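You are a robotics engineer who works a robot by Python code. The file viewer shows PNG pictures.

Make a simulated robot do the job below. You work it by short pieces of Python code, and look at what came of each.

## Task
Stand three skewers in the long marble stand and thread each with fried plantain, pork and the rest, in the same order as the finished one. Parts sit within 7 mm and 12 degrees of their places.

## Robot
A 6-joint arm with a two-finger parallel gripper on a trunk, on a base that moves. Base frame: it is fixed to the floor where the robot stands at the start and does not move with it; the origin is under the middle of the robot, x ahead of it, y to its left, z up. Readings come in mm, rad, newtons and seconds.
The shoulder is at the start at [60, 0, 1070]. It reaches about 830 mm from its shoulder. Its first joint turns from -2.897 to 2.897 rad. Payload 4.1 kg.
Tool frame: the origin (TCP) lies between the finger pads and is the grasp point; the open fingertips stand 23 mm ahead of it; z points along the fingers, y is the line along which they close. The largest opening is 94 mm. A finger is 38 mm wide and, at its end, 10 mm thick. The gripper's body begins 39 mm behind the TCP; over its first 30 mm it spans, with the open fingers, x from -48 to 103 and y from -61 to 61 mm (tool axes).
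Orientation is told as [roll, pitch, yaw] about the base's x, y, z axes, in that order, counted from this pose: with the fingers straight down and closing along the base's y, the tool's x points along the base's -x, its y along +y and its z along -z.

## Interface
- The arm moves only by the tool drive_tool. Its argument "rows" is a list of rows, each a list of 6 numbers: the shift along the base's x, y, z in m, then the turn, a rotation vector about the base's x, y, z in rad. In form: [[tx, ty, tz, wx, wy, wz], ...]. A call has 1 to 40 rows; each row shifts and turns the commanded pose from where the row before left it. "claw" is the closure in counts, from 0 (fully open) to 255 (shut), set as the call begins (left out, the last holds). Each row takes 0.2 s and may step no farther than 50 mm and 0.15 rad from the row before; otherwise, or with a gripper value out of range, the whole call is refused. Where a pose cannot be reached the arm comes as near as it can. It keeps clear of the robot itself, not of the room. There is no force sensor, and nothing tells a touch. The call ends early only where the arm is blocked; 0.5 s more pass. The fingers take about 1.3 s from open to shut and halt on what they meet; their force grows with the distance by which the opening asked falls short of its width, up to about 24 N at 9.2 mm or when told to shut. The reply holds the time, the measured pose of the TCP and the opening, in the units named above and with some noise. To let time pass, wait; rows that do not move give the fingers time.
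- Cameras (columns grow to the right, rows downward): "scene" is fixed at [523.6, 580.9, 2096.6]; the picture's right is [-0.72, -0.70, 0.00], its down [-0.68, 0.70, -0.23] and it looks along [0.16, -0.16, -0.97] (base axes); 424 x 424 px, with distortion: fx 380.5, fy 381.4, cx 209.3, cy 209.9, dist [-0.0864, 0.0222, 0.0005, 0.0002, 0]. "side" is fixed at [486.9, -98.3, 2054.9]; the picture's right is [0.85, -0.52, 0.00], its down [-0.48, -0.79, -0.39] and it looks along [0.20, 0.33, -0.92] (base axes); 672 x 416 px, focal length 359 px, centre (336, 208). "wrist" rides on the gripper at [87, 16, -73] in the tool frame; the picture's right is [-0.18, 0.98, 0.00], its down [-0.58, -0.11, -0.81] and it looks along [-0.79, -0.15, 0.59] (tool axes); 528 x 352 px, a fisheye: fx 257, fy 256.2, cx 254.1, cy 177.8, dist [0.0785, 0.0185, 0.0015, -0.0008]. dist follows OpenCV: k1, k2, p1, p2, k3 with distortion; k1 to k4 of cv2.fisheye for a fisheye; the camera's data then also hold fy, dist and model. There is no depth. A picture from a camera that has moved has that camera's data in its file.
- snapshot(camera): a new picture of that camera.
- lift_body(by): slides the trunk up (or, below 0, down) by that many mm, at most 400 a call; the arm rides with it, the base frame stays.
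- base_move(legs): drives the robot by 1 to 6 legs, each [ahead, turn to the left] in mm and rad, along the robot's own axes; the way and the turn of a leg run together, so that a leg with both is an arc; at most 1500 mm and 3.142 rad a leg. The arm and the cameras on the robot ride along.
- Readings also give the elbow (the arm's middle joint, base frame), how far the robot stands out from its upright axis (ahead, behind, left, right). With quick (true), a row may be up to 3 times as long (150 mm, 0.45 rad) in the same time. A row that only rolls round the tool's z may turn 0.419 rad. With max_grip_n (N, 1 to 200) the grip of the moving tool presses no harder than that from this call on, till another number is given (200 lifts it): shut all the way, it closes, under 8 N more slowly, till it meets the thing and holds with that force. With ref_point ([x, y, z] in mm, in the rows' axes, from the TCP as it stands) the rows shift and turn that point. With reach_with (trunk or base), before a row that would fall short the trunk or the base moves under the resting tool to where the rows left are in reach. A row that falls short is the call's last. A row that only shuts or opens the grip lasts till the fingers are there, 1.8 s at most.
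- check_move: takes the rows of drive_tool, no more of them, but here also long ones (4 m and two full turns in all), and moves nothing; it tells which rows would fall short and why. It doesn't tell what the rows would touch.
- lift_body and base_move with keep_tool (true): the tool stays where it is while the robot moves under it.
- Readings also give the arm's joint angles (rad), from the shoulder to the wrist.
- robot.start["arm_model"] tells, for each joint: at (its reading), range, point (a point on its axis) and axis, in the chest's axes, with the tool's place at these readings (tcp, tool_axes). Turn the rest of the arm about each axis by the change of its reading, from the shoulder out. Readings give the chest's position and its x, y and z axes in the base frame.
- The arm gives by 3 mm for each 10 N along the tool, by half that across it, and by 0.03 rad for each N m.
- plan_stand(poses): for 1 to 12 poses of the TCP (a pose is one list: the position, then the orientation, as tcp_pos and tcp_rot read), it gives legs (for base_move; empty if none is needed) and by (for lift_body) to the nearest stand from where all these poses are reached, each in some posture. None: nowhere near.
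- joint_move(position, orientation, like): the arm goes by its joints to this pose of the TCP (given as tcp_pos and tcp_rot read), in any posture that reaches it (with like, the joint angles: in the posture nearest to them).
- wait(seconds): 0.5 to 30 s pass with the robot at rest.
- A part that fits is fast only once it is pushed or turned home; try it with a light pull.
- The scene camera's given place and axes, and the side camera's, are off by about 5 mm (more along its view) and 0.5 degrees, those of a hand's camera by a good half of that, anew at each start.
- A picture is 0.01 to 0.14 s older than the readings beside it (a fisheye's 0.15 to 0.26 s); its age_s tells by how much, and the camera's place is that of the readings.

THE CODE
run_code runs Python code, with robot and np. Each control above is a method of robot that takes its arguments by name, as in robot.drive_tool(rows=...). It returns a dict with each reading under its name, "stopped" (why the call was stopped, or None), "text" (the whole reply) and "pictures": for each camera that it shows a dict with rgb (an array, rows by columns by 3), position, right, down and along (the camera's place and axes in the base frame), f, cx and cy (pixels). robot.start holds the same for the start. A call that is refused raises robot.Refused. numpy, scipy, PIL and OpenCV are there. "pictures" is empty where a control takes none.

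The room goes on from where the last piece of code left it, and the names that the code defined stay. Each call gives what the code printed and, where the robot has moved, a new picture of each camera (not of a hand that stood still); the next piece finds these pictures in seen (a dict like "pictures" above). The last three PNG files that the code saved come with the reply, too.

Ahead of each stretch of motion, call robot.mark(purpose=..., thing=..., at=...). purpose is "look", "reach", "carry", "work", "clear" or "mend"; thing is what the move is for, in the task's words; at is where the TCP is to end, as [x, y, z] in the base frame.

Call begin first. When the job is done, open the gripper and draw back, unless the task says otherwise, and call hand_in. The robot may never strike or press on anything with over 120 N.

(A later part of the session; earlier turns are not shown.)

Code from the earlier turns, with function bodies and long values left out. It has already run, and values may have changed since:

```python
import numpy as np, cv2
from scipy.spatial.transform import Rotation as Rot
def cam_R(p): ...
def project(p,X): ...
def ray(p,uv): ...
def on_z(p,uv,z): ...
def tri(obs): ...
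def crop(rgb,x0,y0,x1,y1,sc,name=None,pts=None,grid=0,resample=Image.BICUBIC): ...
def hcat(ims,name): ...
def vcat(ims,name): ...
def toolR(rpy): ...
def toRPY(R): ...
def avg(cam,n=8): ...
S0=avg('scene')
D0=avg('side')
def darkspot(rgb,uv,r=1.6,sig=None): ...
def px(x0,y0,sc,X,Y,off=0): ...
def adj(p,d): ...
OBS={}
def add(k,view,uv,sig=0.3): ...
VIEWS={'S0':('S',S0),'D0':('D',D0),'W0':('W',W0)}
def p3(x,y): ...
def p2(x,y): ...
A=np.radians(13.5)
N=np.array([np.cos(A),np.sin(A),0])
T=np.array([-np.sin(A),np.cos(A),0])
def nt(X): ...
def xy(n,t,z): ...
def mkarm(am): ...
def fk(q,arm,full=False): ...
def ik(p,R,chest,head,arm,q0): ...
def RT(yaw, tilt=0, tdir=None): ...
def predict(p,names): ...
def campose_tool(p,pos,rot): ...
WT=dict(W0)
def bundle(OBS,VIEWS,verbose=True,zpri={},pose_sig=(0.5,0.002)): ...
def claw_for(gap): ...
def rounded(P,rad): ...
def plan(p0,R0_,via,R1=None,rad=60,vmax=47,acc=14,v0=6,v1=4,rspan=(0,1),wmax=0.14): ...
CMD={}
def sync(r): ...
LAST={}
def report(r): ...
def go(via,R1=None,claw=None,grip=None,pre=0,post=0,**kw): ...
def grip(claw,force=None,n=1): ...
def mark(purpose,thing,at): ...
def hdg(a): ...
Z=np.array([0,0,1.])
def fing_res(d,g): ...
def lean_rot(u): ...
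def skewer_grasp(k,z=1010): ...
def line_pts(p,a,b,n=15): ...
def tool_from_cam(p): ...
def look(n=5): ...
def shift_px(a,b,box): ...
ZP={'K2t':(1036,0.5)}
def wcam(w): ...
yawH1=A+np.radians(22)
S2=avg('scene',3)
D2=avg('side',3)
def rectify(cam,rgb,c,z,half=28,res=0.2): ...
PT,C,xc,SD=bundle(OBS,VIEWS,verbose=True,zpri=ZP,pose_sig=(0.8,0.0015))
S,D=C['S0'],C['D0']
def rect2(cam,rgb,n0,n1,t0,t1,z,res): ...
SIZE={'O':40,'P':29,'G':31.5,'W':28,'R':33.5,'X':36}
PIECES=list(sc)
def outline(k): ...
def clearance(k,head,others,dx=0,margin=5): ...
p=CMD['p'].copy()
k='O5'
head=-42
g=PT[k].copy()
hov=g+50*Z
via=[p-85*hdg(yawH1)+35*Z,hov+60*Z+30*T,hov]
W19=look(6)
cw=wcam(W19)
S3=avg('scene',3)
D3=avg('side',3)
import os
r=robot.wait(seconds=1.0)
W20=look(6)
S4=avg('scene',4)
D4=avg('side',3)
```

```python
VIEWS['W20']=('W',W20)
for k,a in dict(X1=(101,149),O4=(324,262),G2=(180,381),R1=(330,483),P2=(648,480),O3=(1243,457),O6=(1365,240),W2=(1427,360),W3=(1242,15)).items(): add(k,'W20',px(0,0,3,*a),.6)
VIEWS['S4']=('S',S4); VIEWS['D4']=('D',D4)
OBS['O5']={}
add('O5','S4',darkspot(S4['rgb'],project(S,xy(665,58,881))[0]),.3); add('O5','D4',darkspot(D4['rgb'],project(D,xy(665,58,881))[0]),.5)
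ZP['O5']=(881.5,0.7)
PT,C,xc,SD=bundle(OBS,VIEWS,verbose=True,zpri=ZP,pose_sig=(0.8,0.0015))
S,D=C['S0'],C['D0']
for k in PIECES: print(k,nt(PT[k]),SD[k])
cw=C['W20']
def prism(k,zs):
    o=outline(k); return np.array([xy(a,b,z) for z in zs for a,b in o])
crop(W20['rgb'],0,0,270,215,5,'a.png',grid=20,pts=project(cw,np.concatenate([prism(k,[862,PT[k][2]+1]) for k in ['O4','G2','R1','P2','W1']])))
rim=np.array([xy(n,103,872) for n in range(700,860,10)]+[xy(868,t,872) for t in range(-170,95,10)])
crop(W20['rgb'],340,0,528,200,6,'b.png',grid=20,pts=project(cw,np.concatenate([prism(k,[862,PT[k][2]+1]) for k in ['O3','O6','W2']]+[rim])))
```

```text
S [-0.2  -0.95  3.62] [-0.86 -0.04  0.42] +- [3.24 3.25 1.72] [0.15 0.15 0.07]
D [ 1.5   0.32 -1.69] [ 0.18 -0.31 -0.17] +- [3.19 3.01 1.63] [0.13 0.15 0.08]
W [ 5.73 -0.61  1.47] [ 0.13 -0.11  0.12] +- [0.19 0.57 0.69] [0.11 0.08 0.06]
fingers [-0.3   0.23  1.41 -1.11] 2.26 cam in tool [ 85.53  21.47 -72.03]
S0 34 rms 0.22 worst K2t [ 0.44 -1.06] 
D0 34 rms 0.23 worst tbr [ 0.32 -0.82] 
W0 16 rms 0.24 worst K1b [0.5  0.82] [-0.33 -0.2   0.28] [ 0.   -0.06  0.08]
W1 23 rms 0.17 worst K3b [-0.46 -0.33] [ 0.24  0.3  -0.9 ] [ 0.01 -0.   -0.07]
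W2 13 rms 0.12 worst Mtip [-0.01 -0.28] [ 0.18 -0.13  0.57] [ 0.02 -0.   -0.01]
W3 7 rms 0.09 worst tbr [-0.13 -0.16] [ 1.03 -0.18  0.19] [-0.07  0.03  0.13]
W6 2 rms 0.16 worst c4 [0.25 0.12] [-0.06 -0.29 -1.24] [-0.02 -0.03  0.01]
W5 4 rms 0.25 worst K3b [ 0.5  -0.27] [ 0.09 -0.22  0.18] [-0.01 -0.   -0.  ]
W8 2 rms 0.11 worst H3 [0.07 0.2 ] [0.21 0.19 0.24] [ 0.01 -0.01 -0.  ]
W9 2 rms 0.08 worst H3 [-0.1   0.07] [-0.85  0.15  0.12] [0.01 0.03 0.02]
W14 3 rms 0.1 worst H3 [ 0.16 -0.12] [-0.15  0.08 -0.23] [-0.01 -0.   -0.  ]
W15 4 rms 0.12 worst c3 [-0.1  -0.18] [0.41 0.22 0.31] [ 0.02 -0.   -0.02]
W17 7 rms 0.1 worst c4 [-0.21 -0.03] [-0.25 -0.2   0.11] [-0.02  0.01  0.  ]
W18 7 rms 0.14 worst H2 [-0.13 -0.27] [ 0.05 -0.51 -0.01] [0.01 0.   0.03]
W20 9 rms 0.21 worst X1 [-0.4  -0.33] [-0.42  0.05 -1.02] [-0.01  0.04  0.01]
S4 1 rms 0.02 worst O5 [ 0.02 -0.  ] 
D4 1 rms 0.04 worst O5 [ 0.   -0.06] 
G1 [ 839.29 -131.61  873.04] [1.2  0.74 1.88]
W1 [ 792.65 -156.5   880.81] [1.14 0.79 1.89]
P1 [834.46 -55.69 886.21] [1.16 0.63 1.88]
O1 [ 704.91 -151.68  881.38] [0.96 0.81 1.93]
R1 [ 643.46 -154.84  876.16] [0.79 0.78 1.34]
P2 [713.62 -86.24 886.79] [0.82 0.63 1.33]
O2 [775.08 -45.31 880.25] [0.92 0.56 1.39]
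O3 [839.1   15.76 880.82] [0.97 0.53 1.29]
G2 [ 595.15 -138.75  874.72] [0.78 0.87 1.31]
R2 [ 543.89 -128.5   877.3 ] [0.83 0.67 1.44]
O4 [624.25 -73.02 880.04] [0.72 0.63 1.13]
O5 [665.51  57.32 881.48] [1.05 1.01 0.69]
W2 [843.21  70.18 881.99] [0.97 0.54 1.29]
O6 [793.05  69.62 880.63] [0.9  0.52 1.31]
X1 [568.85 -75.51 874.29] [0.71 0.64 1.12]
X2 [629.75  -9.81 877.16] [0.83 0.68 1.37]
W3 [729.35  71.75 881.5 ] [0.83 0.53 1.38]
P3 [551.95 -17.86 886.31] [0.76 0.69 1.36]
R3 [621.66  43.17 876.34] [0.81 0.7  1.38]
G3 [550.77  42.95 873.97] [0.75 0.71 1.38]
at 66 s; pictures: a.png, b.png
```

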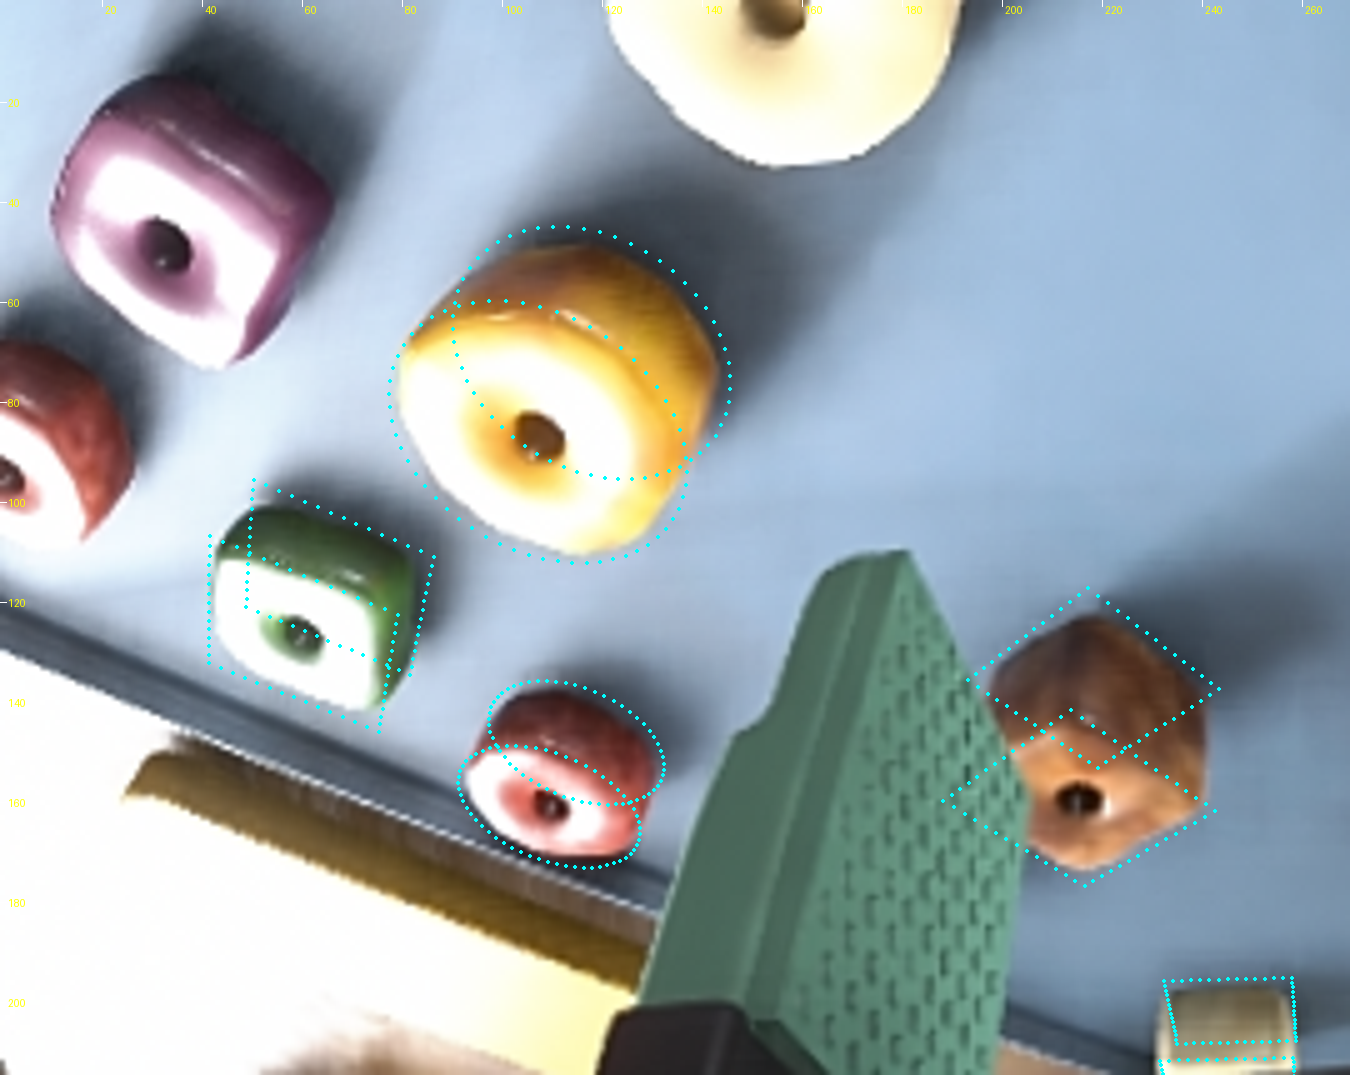

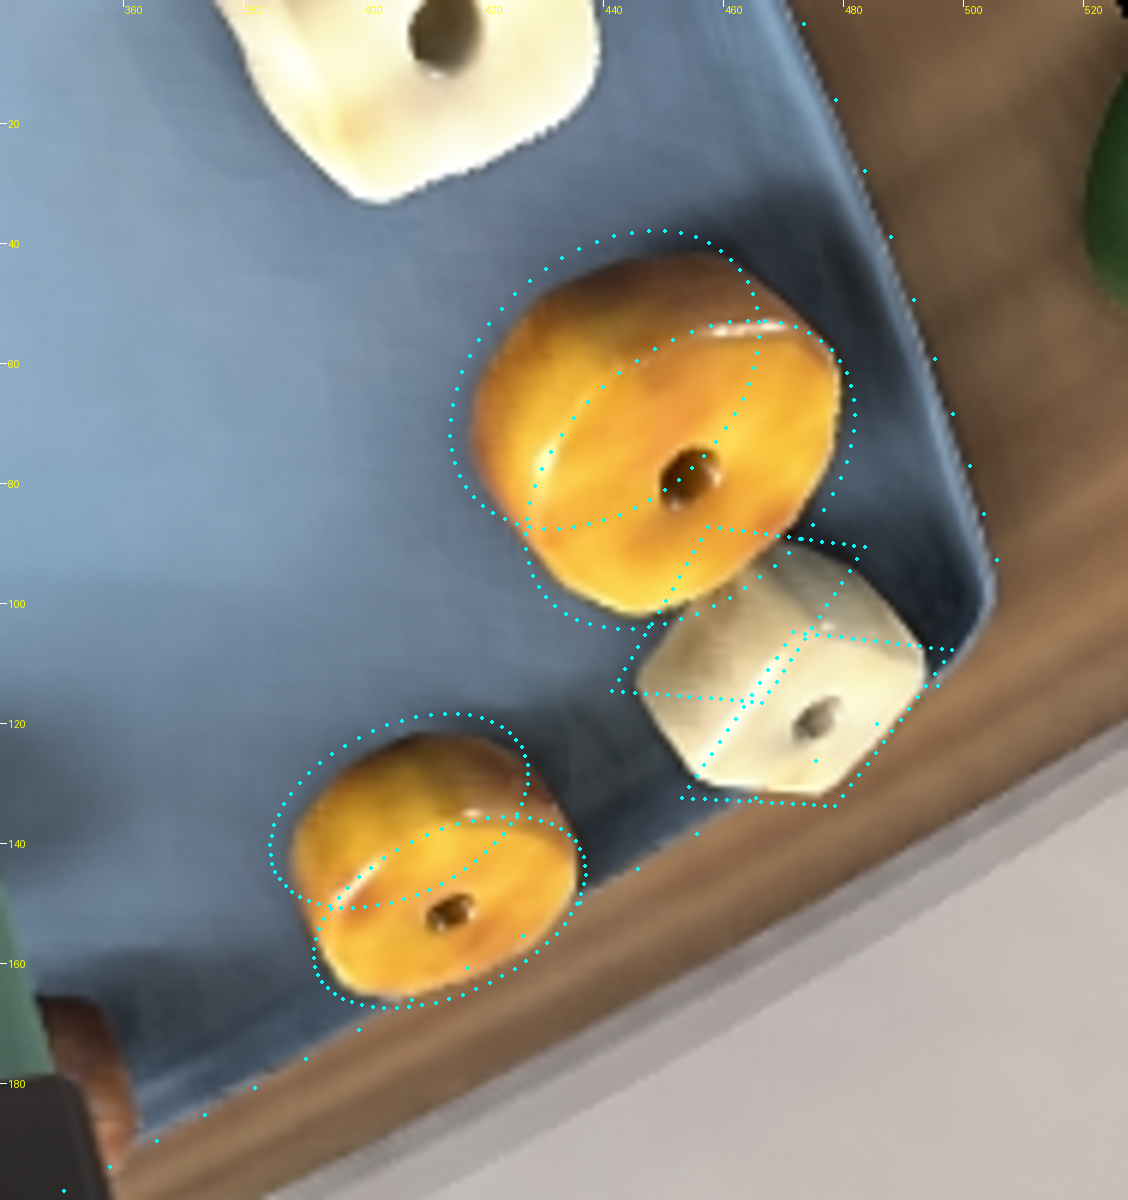

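```python
def find_hole(cam,rgb,c,z,half=9,res=0.15,show=None):
    """dark round spot near c (base frame) on the plane at height z; returns its centre"""
    n=int(2*half/res); g=(np.arange(n)+.5)*res-half
    Xs=np.zeros((n,n,3)); Xs[...,0]=c[0]+g[None,:]; Xs[...,1]=c[1]+g[:,None]; Xs[...,2]=z
    uv=project(cam,Xs.reshape(-1,3)).reshape(n,n,2).astype(np.float32)
    im=cv2.remap(rgb.astype(np.float32),uv[...,0],uv[...,1],cv2.INTER_CUBIC)
    gi=np.log(np.clip(im[...,:2].mean(2),0,255)+25)
    yy,xx=np.mgrid[-5.5:5.5+res/2:res,-5.5:5.5+res/2:res]; rr=np.hypot(xx,yy)
    inner=((rr>2.0)&(rr<3.1)).astype(np.float32); outer=((rr>3.8)&(rr<4.9)).astype(np.float32)
    K=outer/outer.sum()-inner/inner.sum()
    sc_=cv2.filter2D(gi,-1,K,borderType=cv2.BORDER_REPLICATE)
    m=int(3/res); sub=sc_[m:-m,m:-m]; j=np.unravel_index(sub.argmax(),sub.shape)
    w=np.clip(sub-0.85*sub.max(),0,None); ys,xs=np.mgrid[:sub.shape[0],:sub.shape[1]]; w=w*(np.hypot(ys-j[0],xs-j[1])<2/res)
    cy,cx=(w*ys).sum()/w.sum()+m,(w*xs).sum()/w.sum()+m
    return np.array([c[0]+(cx+.5)*res-half,c[1]+(cy+.5)*res-half,z]),float(sub.max())
def circ(c,r,n=24): a=np.linspace(0,2*np.pi,n,endpoint=False); return np.array(c)+r*np.c_[np.cos(a),np.sin(a),0*a]
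ZH={'O':880.6,'P':886.5,'G':874.1,'W':881.5,'R':876.7}
NAME={'O':'fried plantain slice','P':'pork cube','G':'green pepper piece','W':'cheese cube','R':'red sausage slice'}
cw=wcam(W20)
for k in ['O4','G2','R1','P2','O3','O6','W2']:
    X,s_=find_hole(cw,W20['rgb'],PT[k],ZH[k[0]]); print(k,nt(X-PT[k]),round(s_,2))
k='O5'; head=4; print(clearance(k,head,[o for o in PIECES if o!=k]))
g=PT[k].copy(); g[2]=890
mark("mend","fried plantain slice at its new place",g)
hov=g+32*Z
r=go([hov+18*Z,hov],RT(A+np.radians(head)),rad=[(60,18)],post=2)
W21=look(5); cw=wcam(W21)
X,s_=find_hole(cw,W21['rgb'],PT[k],ZH[k[0]]); print(k,nt(X),nt(X-PT[k]),round(s_,2))
crop(W21['rgb'],140,20,360,215,5,'a.png',grid=20,pts=project(cw,np.r_[circ(X,3.5),circ(X,20,60)]))
```

```text
O4 [1.28 0.99 0.56] 0.75
G2 [ 1.43  0.39 -0.62] 0.73
R1 [1.04 1.63 0.54] 0.79
P2 [ 0.78  0.32 -0.29] 1.01
O3 [ 0.47  0.11 -0.22] 0.49
O6 [-0.23 -0.18 -0.03] 0.72
W2 [ 1.51  0.12 -0.49] 0.41
((np.float64(12.5), 'R3'), np.float64(1.4))
9 rows t 68.5 tcp nt [666.25  57.15 922.2 ] err nt [ 0.74 -0.18  0.2 ] rot err deg [ 0.12 -0.11  0.09] gap 50.5 chest z 1149.1 q [ 0.41  0.52  0.    2.25  0.    0.36 -0.48] stopped None
  cam-tcp nt [666.12  54.7  923.02] err [ 0.62 -2.63  1.02] [-0.   -0.08  0.09]
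O5 [667.1   56.32 880.6 ] [ 1.59 -1.01 -0.88] 1.01
at 69 s; pictures: scene, wrist, side, a.png
```

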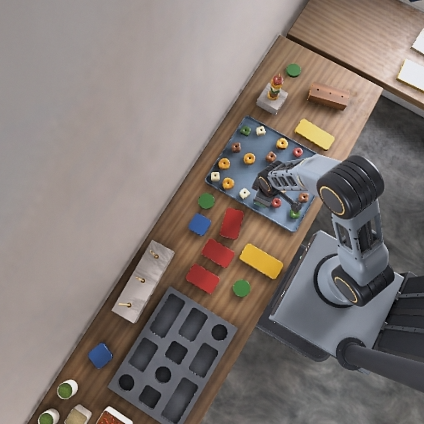

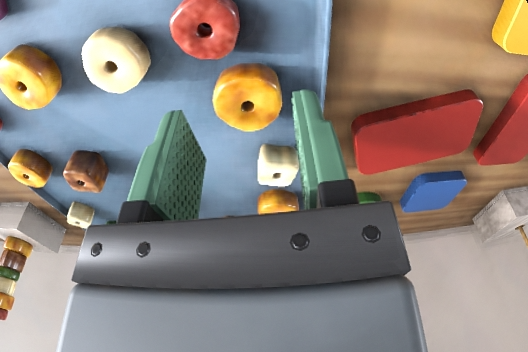

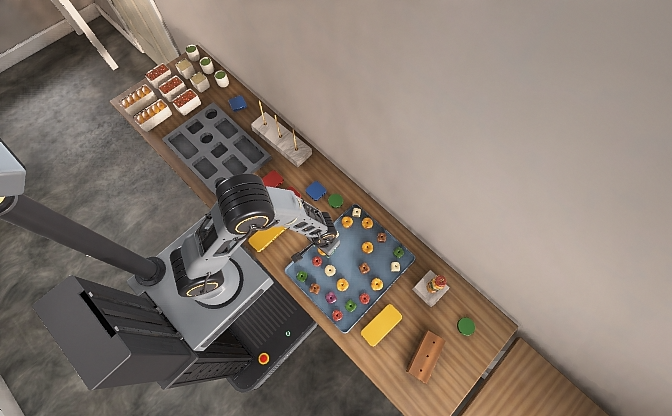

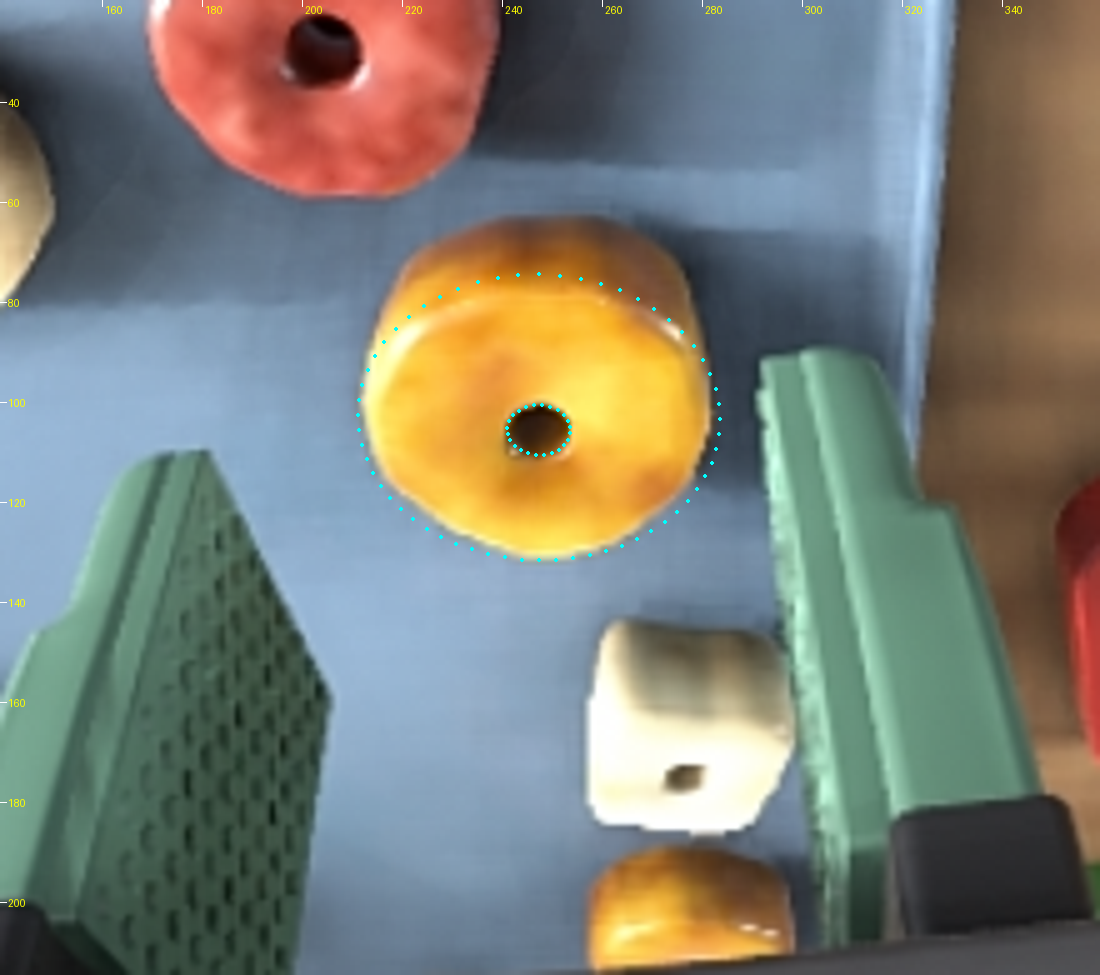

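```python
CT=adj(WT,xc[12:18])
def look(n=5,quiet=False):
    w=avg('wrist',n); r=LAST['r']; w['r']=r; pp,RR=tool_from_cam(w); w['tp'],w['tR']=pp,RR
    w['cmd']=CMD['p'].copy()
    fp=(pp+np.array(r['tcp_pos'])+CMD['p'])/3
    fR=Rot.from_matrix([RR,toolR(r['tcp_rot'])]).mean().as_matrix()
    c={k:w[k] for k in ('f','fy','cx','cy','dist','model')}
    c['position']=fp+fR@CT['position']; c['right'],c['down'],c['along']=cam_R(CT)@fR.T
    w['fp'],w['fR'],w['cam']=fp,fR,c
    if not quiet: print('  fused nt',nt(fp),'err',nt(fp-CMD['p']),nt(np.degrees(Rot.from_matrix(fR@CMD['R'].T).as_rotvec())))
    return w
def hole_in_hand(w,zt,c=(0,0)):
    X,s_=find_hole(CT,w['rgb'],np.array([c[0],c[1],zt]),zt); return X,s_
w=look(4)
X,s_=find_hole(w['cam'],w['rgb'],PT[k],ZH[k[0]]); d=X-w['fp']; d[2]=0; print(nt(X),nt(d))
g=CMD['p']+d; g[2]=890
mark("reach","fried plantain slice",g)
r=go([g],vmax=14,acc=6,v0=5,v1=3)
r=grip(255,force=10)
W22=look(5)
zt=W22['fp'][2]-ZH['O']; Xh,s_=hole_in_hand(W22,zt); print('hole in hand',Xh,s_)
hcat([crop(W22['rgb'],160,70,330,215,6,grid=20,pts=project(CT,np.r_[circ(Xh,3.5),circ(Xh,20,60)])),crop(W21['rgb'],0,190,70,330,6)],'a.png')
```

```text
fused nt [665.96  56.39 922.41] err [ 0.45 -0.94  0.41] [ 0.06 -0.09  0.09]
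[666.49  58.12 880.6 ] [0.53 1.73 0.  ]
4 rows t 69.8 tcp nt [666.14  58.82 890.5 ] err nt [ 0.1  -0.24  0.5 ] rot err deg [ 0.12 -0.11  0.09] gap 50.5 chest z 1149.1 q [ 0.4   0.63  0.    2.23  0.01  0.28 -0.47] stopped None
t 71.3 tcp nt [666.23  58.8  890.2 ] err nt [ 0.2  -0.26  0.2 ] rot err deg [ 0.12 -0.11  0.09] gap 35.0 chest z 1149.1 q [ 0.4   0.63  0.    2.23  0.01  0.28 -0.47] stopped None
  fused nt [666.26  58.31 890.11] err [ 0.22 -0.75  0.11] [ 0.1  -0.14  0.02]
hole in hand [0.1  0.19 9.51] 0.8865889310836792
at 71 s; pictures: scene, wrist, side, a.png
```

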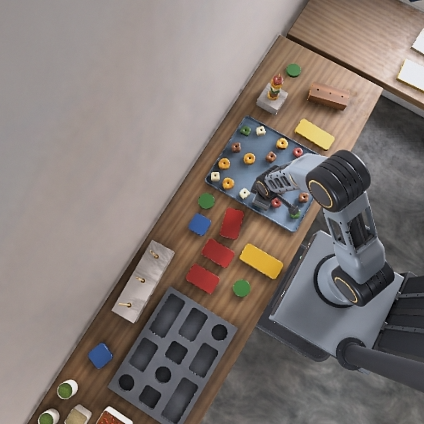

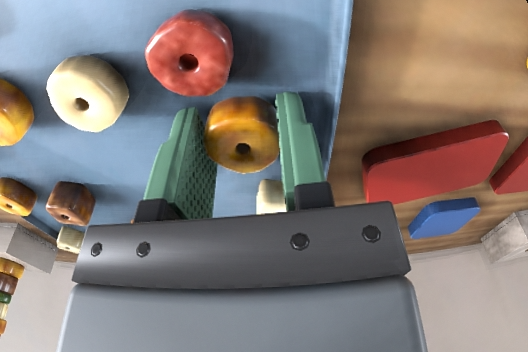

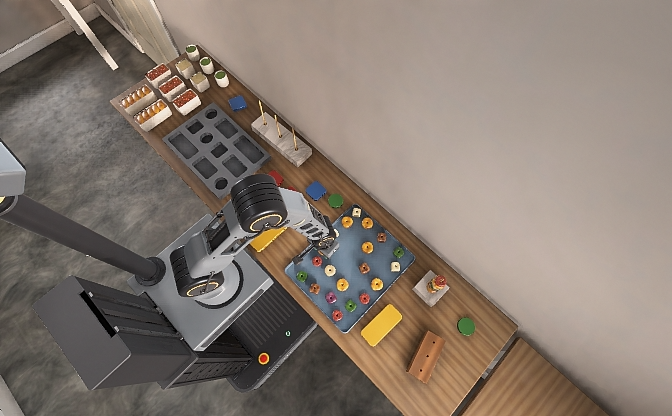

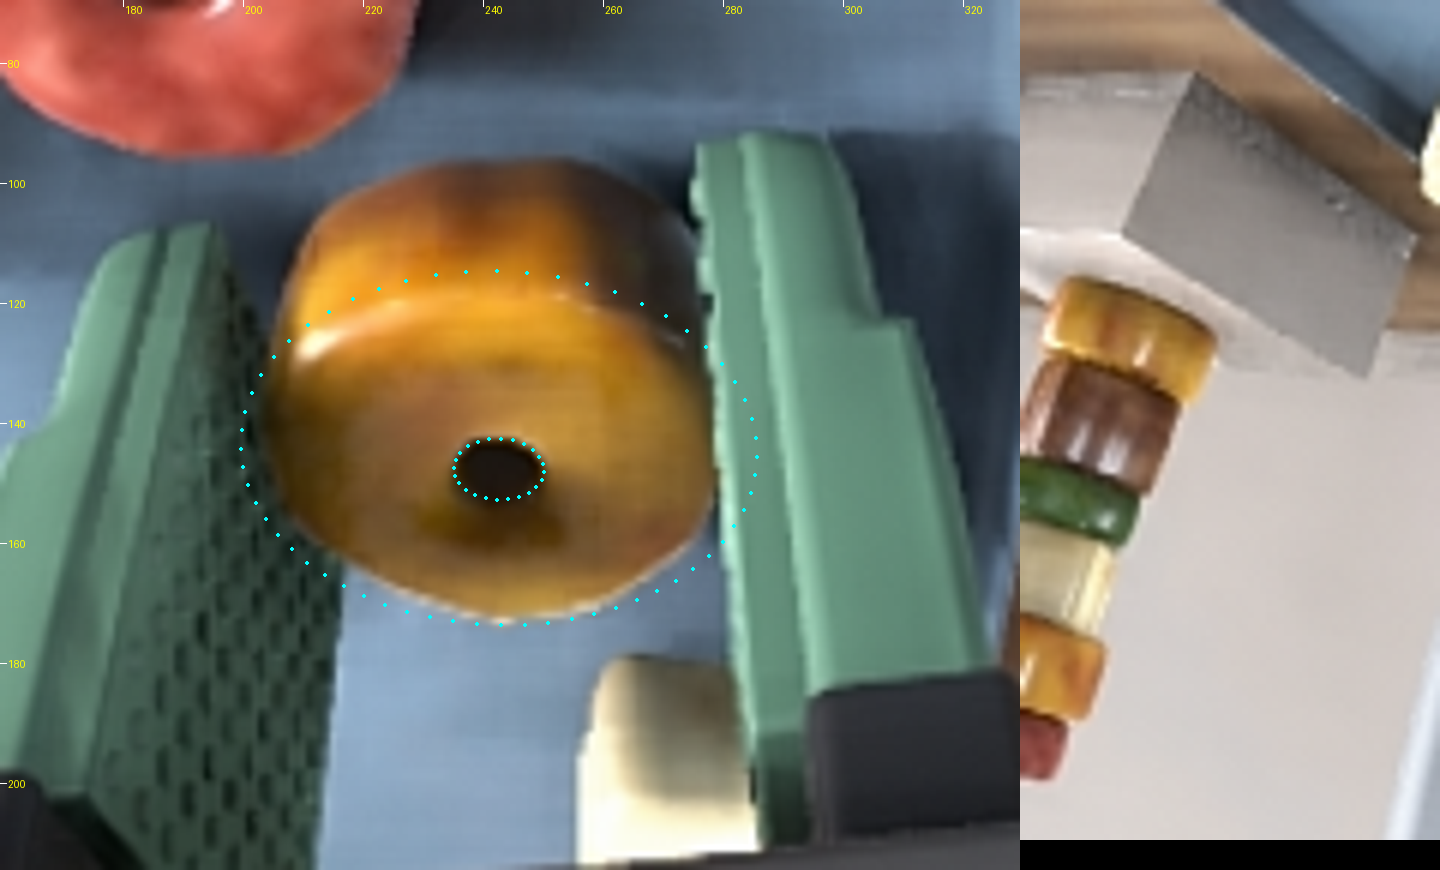

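```python
YS=A+np.radians(3); RS=RT(YS)
ZT=1035.3
TIP={'H3':PT['T3'].copy(),'H2':PT['T2'].copy(),'H1':np.r_[PT['H1'][:2],ZT]}
def carry(h,k,zh=1099):
    hov=TIP[h].copy(); hov[2]=zh; p=CMD['p'].copy()
    end=hov.copy(); end[2]=1001
    mark("carry",NAME[k[0]]+" onto its skewer",end)
    d=hov-p; d[2]=0; L=np.linalg.norm(d); u=d/L
    via=[p+70*Z,np.r_[(p+u*min(0.55*L,L-150))[:2],zh+4],hov]
    kw=dict(rad=[(45,90),(120,120)],rspan=(0.08,0.85))
    rows,Pk,Rk=plan(CMD['p'],CMD['R'],via,RS,**kw)
    for hh in ('H1','H2','H3'):
        near=np.linalg.norm((Pk-PT[hh])[:,:2],axis=1)<110
        assert not near.any() or Pk[near,2].min()>1078,(hh,Pk[near,2].min())
    ck=robot.check_move(rows=rows)['text']; assert ck.startswith('every'),ck
    go(via,RS,post=2,**kw)
    return look(6)
W23=carry('H3','O5')
Xh2,s_=hole_in_hand(W23,zt); print('hole in hand',Xh2,s_)
crop(W23['rgb'],190,10,300,180,7,'a.png',grid=10,pts=np.r_[project(CT,circ(Xh2,3.5)),project(W23['cam'],[TIP['H3'],PT['H3']])])
```

```text
19 rows t 75.2 tcp nt [ 856.5   570.31 1099.8 ] err nt [0.66 0.56 0.8 ] rot err deg [-0.17 -0.07 -0.17] gap 34.7 chest z 1149.1 q [-0.64  1.1   0.    0.53 -0.    1.51  0.6 ] stopped None
  fused nt [ 856.22  569.82 1099.09] err [0.37 0.07 0.09] [-0.24 -0.03 -0.06]
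hole in hand [0.33 0.22 9.51] 0.630699634552002
at 75 s; pictures: scene, wrist, side, a.png
```

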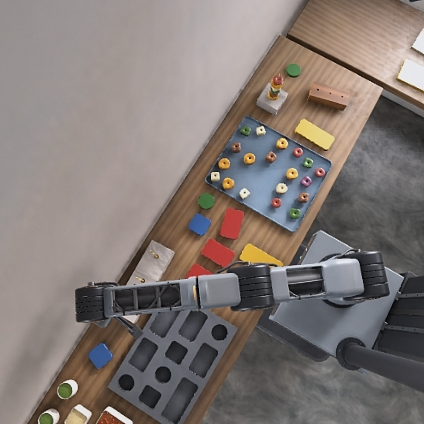

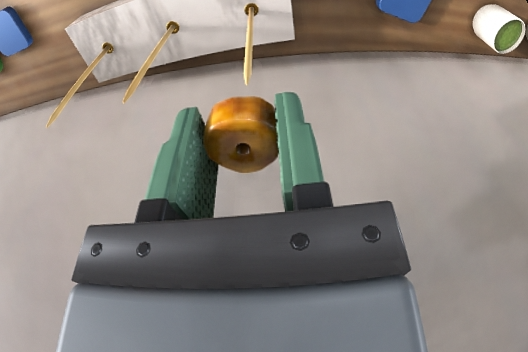

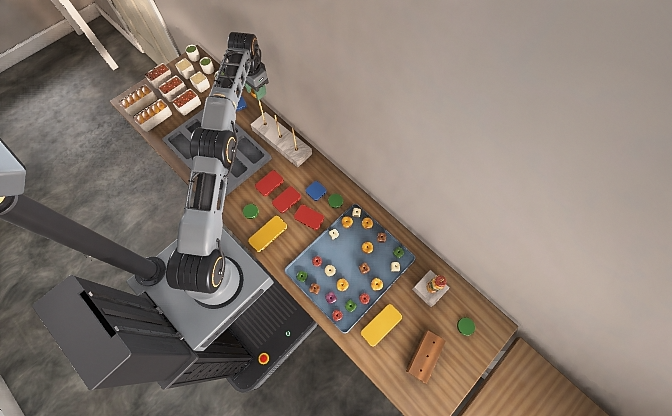

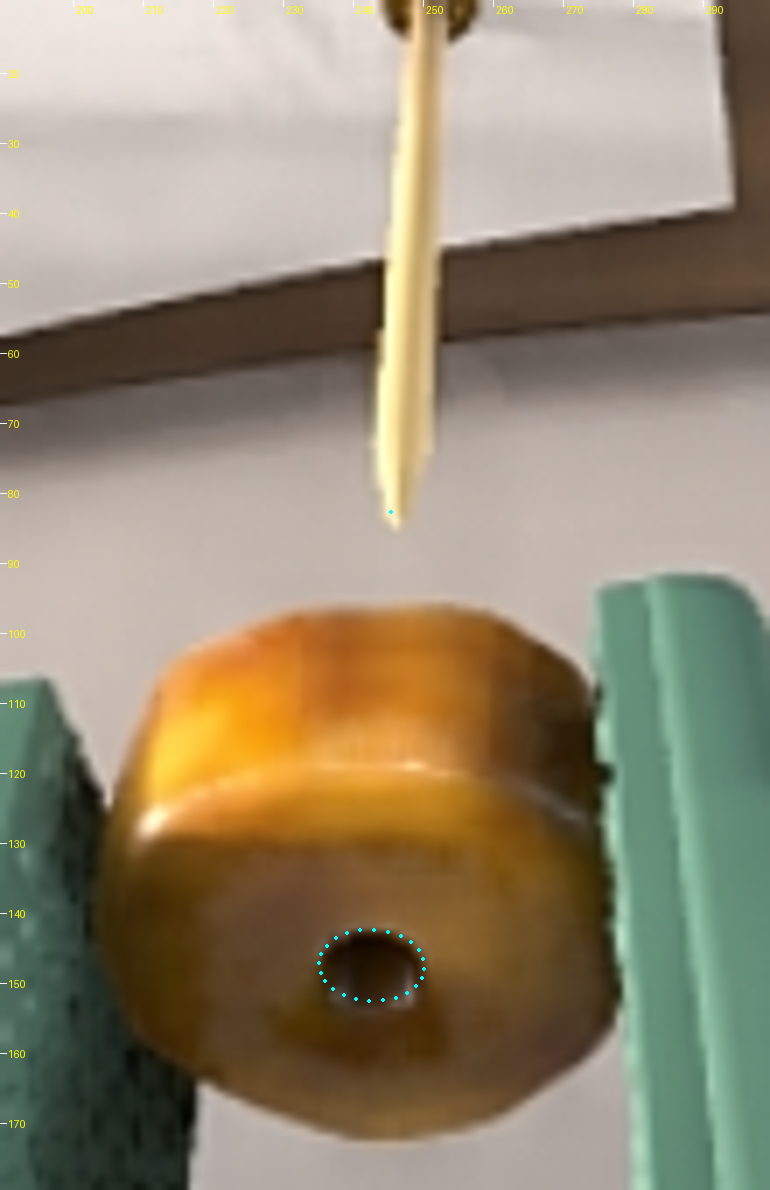

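```python
def find_tip(w,h,guess=None,vmax=None):
    """lower end (in the picture) of the yellow skewer near the predicted tip"""
    cam=w['cam']; g=TIP[h] if guess is None else guess
    uv=project(cam,g)[0]; ax=uv-project(cam,g-20*Z)[0]; ax/=np.linalg.norm(ax); pe=np.array([ax[1],-ax[0]])
    s=np.arange(-24,16,0.1); t=np.arange(-16,16,0.1)
    P=(uv+s[:,None,None]*ax+t[None,:,None]*pe).astype(np.float32)
    im=cv2.remap(w['rgb'].astype(np.float32),P[...,0],P[...,1],cv2.INTER_CUBIC)
    y=(im[...,0]+im[...,1])/2-im[...,2]
    bg=np.median(y[100:240,np.r_[0:40,-40:0]]); pk=np.percentile(y[60:140],92); m=(y>bg+0.3*(pk-bg)).astype(np.uint8)
    n,lab=cv2.connectedComponents(m); ids=lab[100,60:-60]; ids=ids[ids>0]; i=np.bincount(ids).argmax(); mm=lab==i
    e=np.where(mm.any(1))[0].max()
    cen=[np.where(mm[j])[0].mean() for j in range(e-70,e-10) if mm[j].any()]; wd=mm[e-25].sum()*0.1
    tip=uv+(s[e]-0.6)*ax+(t[0]+0.1*np.mean(cen))*pe
    return tip,wd,s[e]
tp_,wd,se=find_tip(W23,'H3'); print(tp_,wd,se)
def align(w,h,Xh):
    uv,wd,se=find_tip(w,h); X=on_z(w['cam'],[uv],ZT-0.2)[0]
    hole=w['fp']+w['fR']@np.array([Xh[0],Xh[1],Xh[2]+10]); d=X-hole; d[2]=0
    print('  tip px',uv,'width',round(wd,1),'tip nt',nt(X),'lean',nt(X-PT[h])[:2],'correction',nt(d)[:2])
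    return X,d,uv,wd
X,d,uv,wd=align(W23,'H3',Xh2)
for hh in ('H2','H1'):
    u_,w_,_=find_tip(W23,hh); TIP[hh]=on_z(W23['cam'],[u_],ZT-0.2)[0]; print(hh,u_,w_,nt(TIP[hh]))
TIP['H3']=X
p=CMD['p']+d; b=p.copy(); b[2]=1054.5
r=go([p-12*Z,b],rad=10,vmax=12,acc=3,v0=6,v1=2,post=2)
W24=look(5); Xh3,s_=hole_in_hand(W24,zt); print('hole in hand',Xh3,s_)
crop(W24['rgb'],190,10,300,180,6,'a.png',grid=10,pts=np.r_[project(CT,circ(Xh2,3.5)),project(W24['cam'],np.linspace(TIP['H3'],PT['H3'],10))])
```

```text
[246.1   84.41] 4.6000000000000005 2.3000000000003737
  tip px [246.1   84.41] width 4.6 tip nt [ 857.2   570.01 1035.1 ] lean [ 4.03 -1.4 ] correction [1.31 0.07]
H2 [122.71 102.5 ] 4.4 [ 856.08  484.42 1035.1 ]
H1 [ 46.09 126.8 ] 4.1000000000000005 [ 862.28  402.19 1035.1 ]
8 rows t 76.9 tcp nt [ 858.04  569.43 1054.4 ] err nt [ 0.89 -0.4  -0.1 ] rot err deg [-0.17 -0.07 -0.17] gap 34.7 chest z 1149.1 q [-0.64  1.11  0.    0.63 -0.    1.4   0.6 ] stopped None
  fused nt [ 857.73  569.41 1054.57] err [ 0.58 -0.41  0.07] [-0.21 -0.05 -0.09]
hole in hand [0.33 0.17 9.51] 0.6176329255104065
at 77 s; pictures: scene, wrist, side, a.png
```

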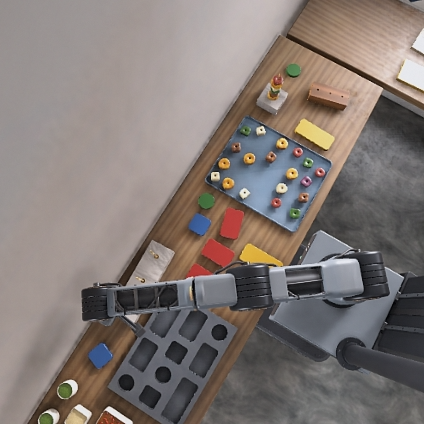

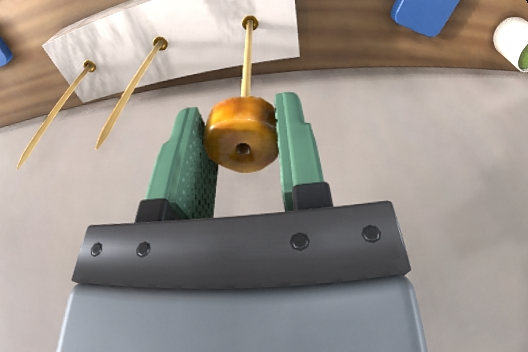

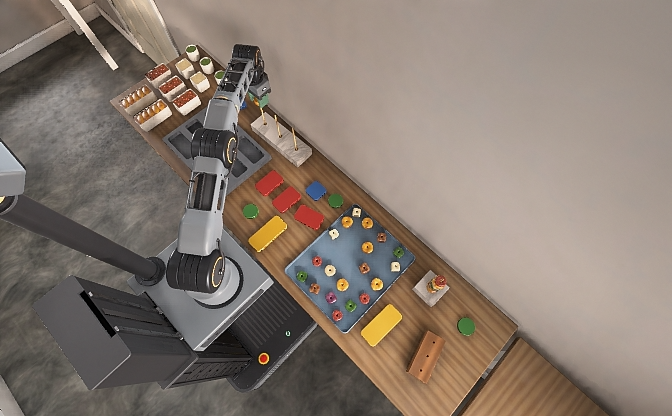

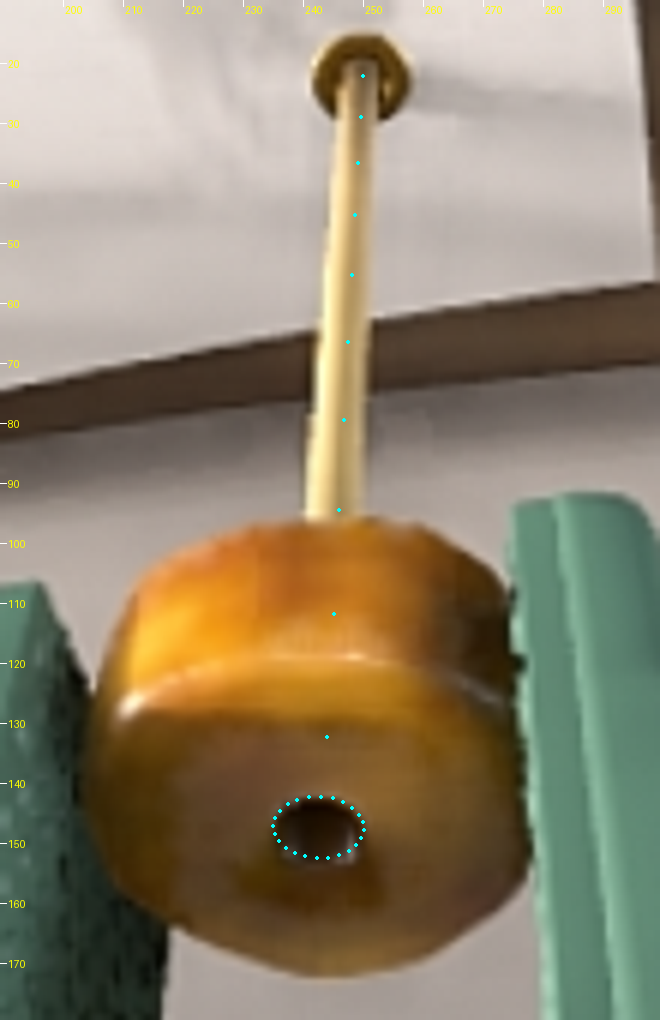

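```python
lean=TIP['H3']-PT['H3']; lean[2]=0
b=CMD['p']-0.55*lean; b[2]=1000.5
r=go([b],vmax=14,acc=5,v0=6,v1=3,post=1)
W25=look(4)
mark("clear","fried plantain slice",b)
r=grip(claw_for(48),n=3)
W26=look(4)
hcat([crop(w['rgb'],180,10,310,220,5,grid=20,pts=project(w['cam'],np.linspace(np.r_[PT['H3'][:2],ZT],PT['H3'],10))) for w in (W25,W26)],'a.png')
```

```text
7 rows t 78.6 tcp nt [855.76 569.36 999.7 ] err nt [ 0.82 -1.24 -0.8 ] rot err deg [-0.17 -0.07 -0.17] gap 34.7 chest z 1149.1 q [-0.64  1.15  0.    0.73 -0.    1.27  0.6 ] stopped None
  fused nt [855.06 569.77 999.93] err [ 0.12 -0.83 -0.57] [-0.19 -0.05 -0.1 ]
t 79.8 tcp nt [855.93 569.63 999.6 ] err nt [ 0.99 -0.97 -0.9 ] rot err deg [-0.17 -0.07 -0.17] gap 47.8 chest z 1149.1 q [-0.64  1.15  0.    0.72 -0.    1.27  0.6 ] stopped None
  fused nt [855.14 569.95 999.83] err [ 0.2  -0.65 -0.67] [-0.2  -0.05 -0.09]
at 80 s; pictures: scene, wrist, side, a.png
```

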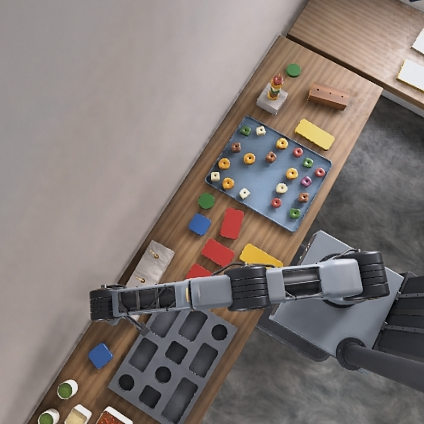

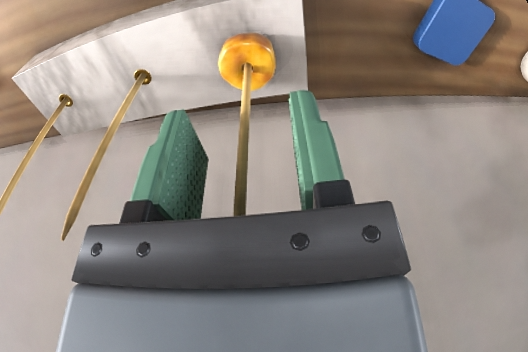

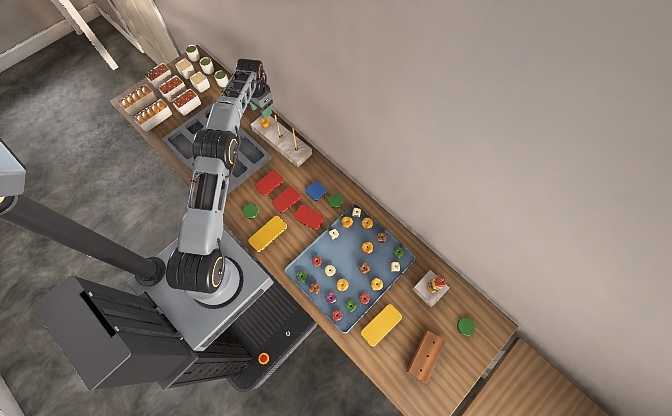

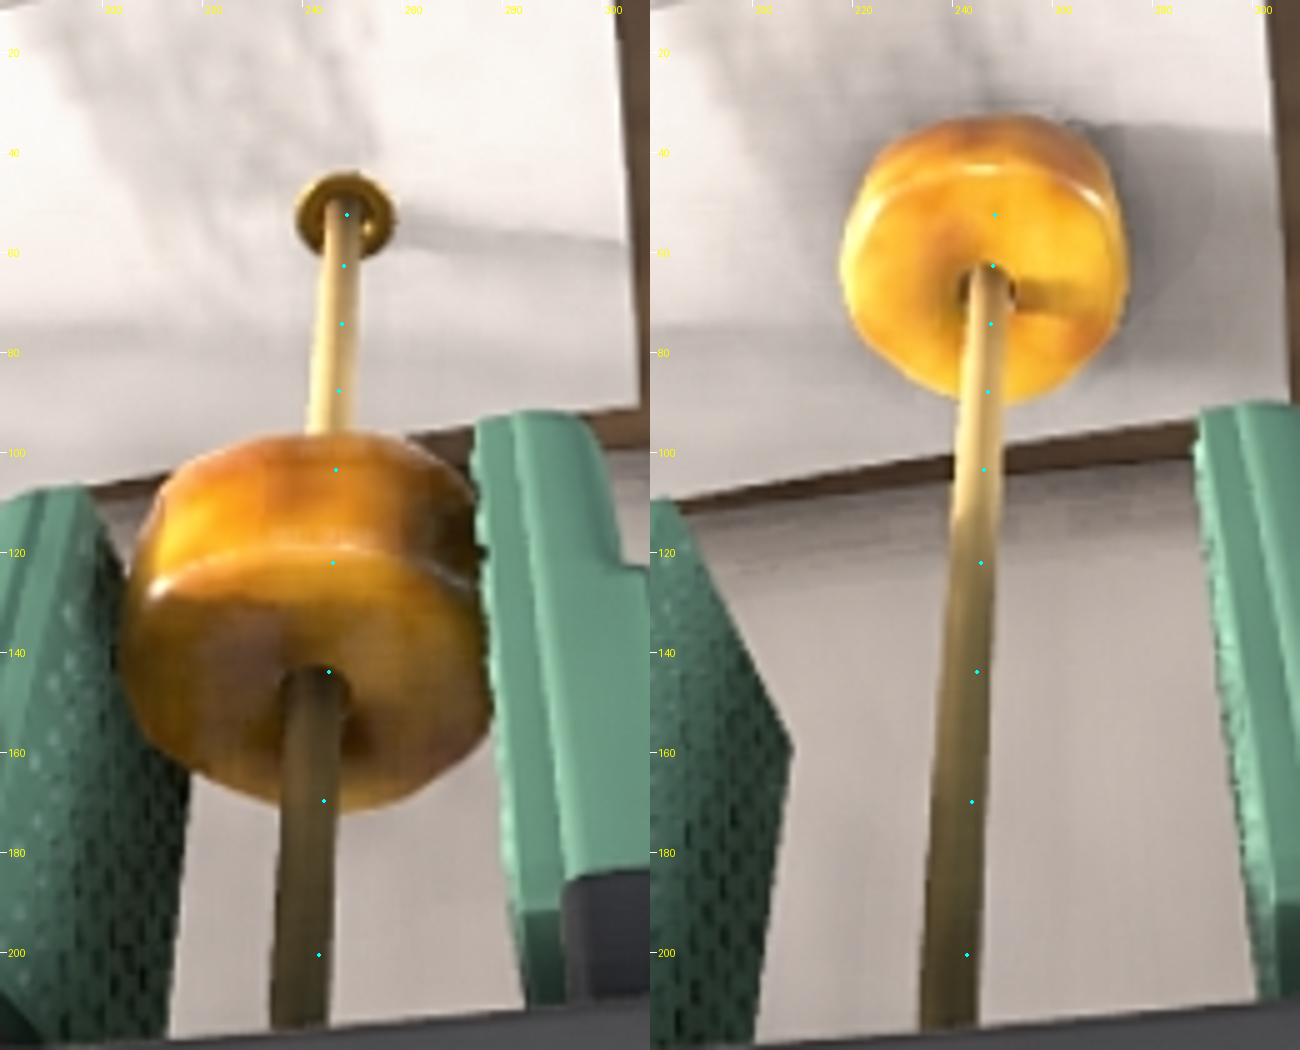

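```python
SIZE.update(O=38.5,P=28,G=30.5,W=27.5,R=32.5)
FLOOR=862.5; TOP0=898.8; HT={'O':18,'P':24.3,'G':12,'W':20,'R':14.5}
STACK={'H3':['O5'],'H2':[],'H1':[]}
CUR={}
def sq(c,k,z,ang=None):
    o=outline(k)-nt(PT[k])[:2]; return np.array([np.r_[(c+xy(a,b,0))[:2],z] for a,b in o])
def reach(k,head,zg,dx=0,margin=6,out=None,do=True):
    R=RT(A+np.radians(head)); g=PT[k]+dx*hdg(A+np.radians(head)); g[2]=zg
    hov=g+32*Z; p=CMD['p'].copy()
    top=hov+62*Z+(out if out is not None else 25*T)
    via=[p-115*N+12*Z,top,hov]; kw=dict(rad=[(55,110),(130,55)],rspan=(0.15,0.92))
    rows,Pk,Rk=plan(p,CMD['R'],via,R,**kw)
    ck=robot.check_move(rows=rows+[[0,0,-0.032,0,0,0]])['text']
    print('clearance',clearance(k,head,[o for o in PIECES if o!=k and o not in sum(STACK.values(),[])],dx,margin),ck)
    if not do: return
    assert ck.startswith('every'),ck
    CUR.clear(); CUR.update(k=k,head=head,zg=zg,dx=dx)
    mark("reach",NAME[k[0]],g)
    go(via,R,claw=claw_for(SIZE[k[0]]+2*margin),post=2,**kw)
    w=look(5); X,s_=find_hole(w['cam'],w['rgb'],PT[k],ZH[k[0]]); CUR.update(X=X,w=w,s=s_)
    print('  piece',k,nt(X),'moved',nt(X-PT[k])[:2],'score',round(s_,2))
    crop(w['rgb'],130,20,370,215,4,'a.png',grid=20,pts=project(w['cam'],np.r_[circ(X,3.5),sq(X,k,ZH[k[0]]+1)]))
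reach('P3',26,896,dx=0,out=30*N+10*T)
```

```text
clearance ((np.float64(5.7), 'X1'), np.float64(-2.7)) every row is in reach
21 rows t 84.1 tcp nt [551.89 -18.24 928.9 ] err nt [-0.06 -0.38  0.9 ] rot err deg [ 0.1  -0.08 -0.25] gap 39.8 chest z 1149.1 q [ 0.81  0.42  0.    2.44  0.    0.28 -1.25] stopped None
  fused nt [551.96 -18.5  928.31] err [ 0.01 -0.63  0.31] [ 0.08 -0.04 -0.28]
  piece P3 [551.2  -16.43 886.5 ] moved [-0.76  1.43] score 0.96
at 84 s; pictures: scene, wrist, side, a.png
```

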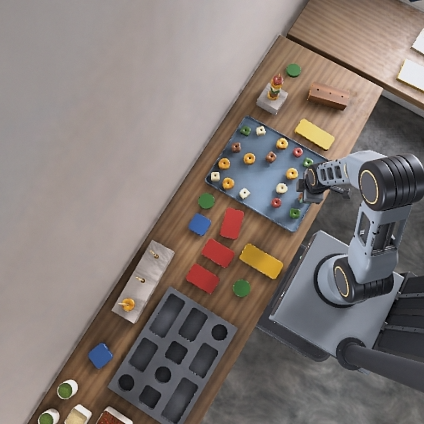

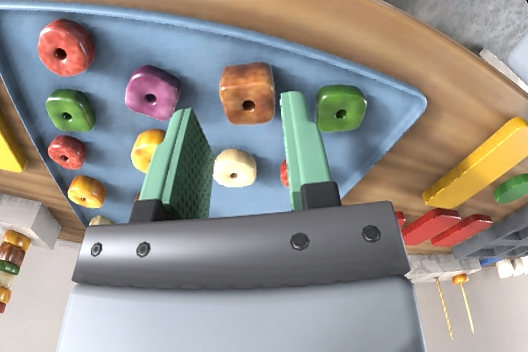

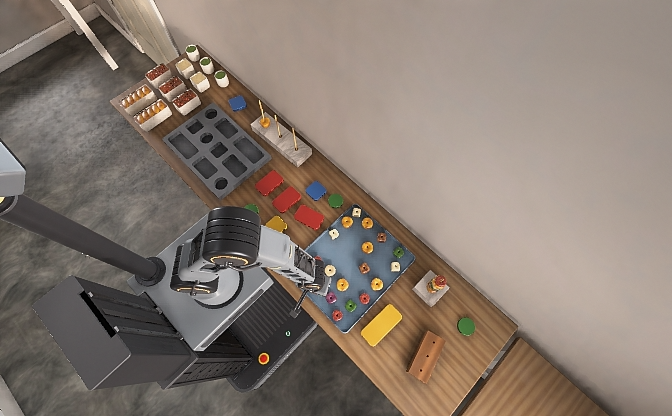

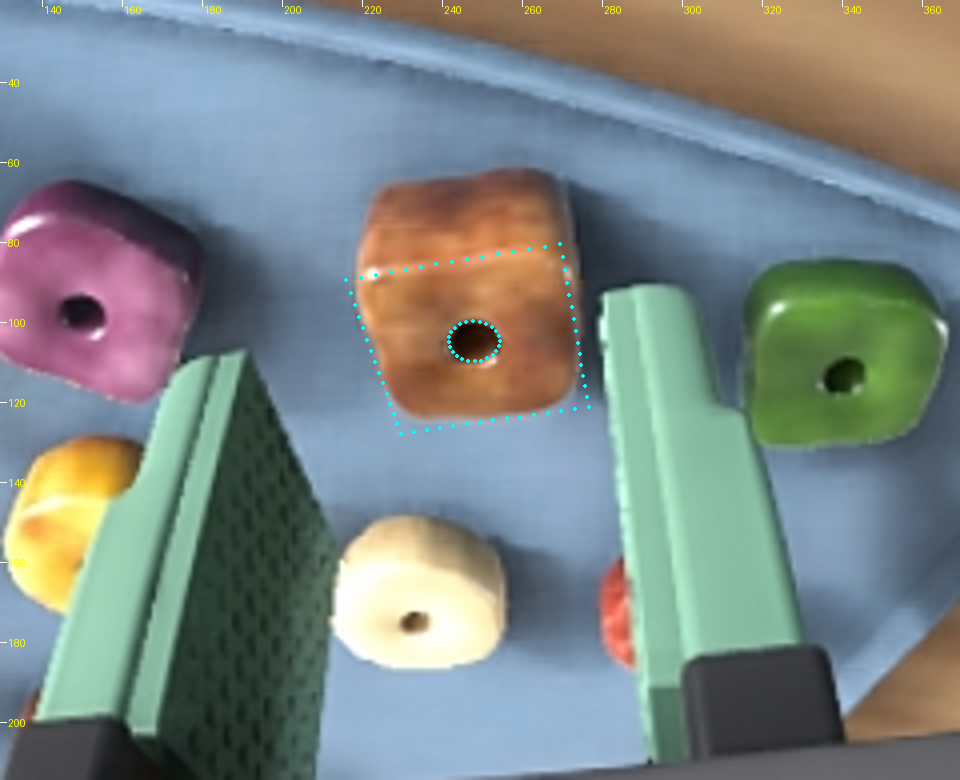

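```python
def grasp(dhead=0):
    k=CUR['k']; w=CUR['w']; head=CUR['head']+dhead
    d=CUR['X']+CUR['dx']*hdg(A+np.radians(head))-w['fp']; d[2]=0
    assert np.linalg.norm(d)<6 and CUR['s']>0.25,(d,CUR['s'])
    g=CMD['p']+d; g[2]=CUR['zg']
    go([CMD['p']+d-9*Z,g],RT(A+np.radians(head)) if dhead else None,rad=6,vmax=14,acc=6,v0=5,v1=3,rspan=(0,0.5))
    r=grip(255,force=10); w=look(4)
    zt=w['fp'][2]-ZH[k[0]]; Xh,s_=hole_in_hand(w,zt,(CUR['dx'],0)); print('  hole in hand',Xh,round(s_,2))
    CUR.update(zt=zt,Xh=Xh,wg=w,gap=r['finger_gap'],below=w['fp'][2]-FLOOR)
    assert abs(r['finger_gap']-SIZE[k[0]]+2)<4.5 and s_>0.25
def to_skewer(h):
    k=CUR['k']; w=carry(h,k,zh=ZT+CUR['below']+(35 if k[0]=='O' else 31)+max(0,CUR['dx'])*1.2)
    Xh,s_=hole_in_hand(w,CUR['zt'],CUR['Xh'][:2]); print('  hole in hand',Xh,round(s_,2),'gap',w['r']['finger_gap'])
    X,d,uv,wd=align(w,h,Xh); CUR.update(h=h,wh=w,Xh2=Xh,tip=X,d=d)
    hcat([crop(CUR['wg']['rgb'],190,0,300,190,5,grid=20,pts=project(CT,circ(CUR['Xh'],3.5))),crop(w['rgb'],190,0,300,190,5,grid=20,pts=np.r_[project(CT,circ(Xh,3.5)),[uv]])],'b.png')
grasp(); to_skewer('H3')
```

```text
4 rows t 85.4 tcp nt [551.68 -16.13 896.3 ] err nt [ 0.49 -0.34  0.3 ] rot err deg [-0.    0.   -0.42] gap 39.8 chest z 1149.1 q [ 0.81  0.54  0.    2.42  0.    0.18 -1.25] stopped None
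t 86.6 tcp nt [551.87 -16.18 896.1 ] err nt [ 0.69 -0.38  0.1 ] rot err deg [-0.05 -0.03  0.21] gap 27.3 chest z 1149.1 q [ 0.81  0.54  0.    2.42  0.    0.18 -1.26] stopped None
  fused nt [551.8  -16.22 896.21] err [ 0.61 -0.42  0.21] [-0.01 -0.01  0.19]
  hole in hand [-0.26 -0.27  9.71] 0.68
21 rows t 90.9 tcp nt [ 857.26  567.46 1101.  ] err nt [ 0.06 -2.55  0.99] rot err deg [ 0.3  -0.16  0.06] gap 27.5 chest z 1149.1 q [-0.64  1.1   0.    0.53  0.    1.51  0.59] stopped None
  fused nt [ 857.05  569.   1100.46] err [-0.15 -1.01  0.46] [ 0.29 -0.09  0.11]
  hole in hand [-0.24 -0.4   9.71] 0.47 gap 27.5
  tip px [245.56  81.62] width 4.8 tip nt [ 856.91  569.61 1035.1 ] lean [ 3.74 -1.8 ] correction [-0.43  0.89]
at 91 s; pictures: scene, wrist, side, b.png
```

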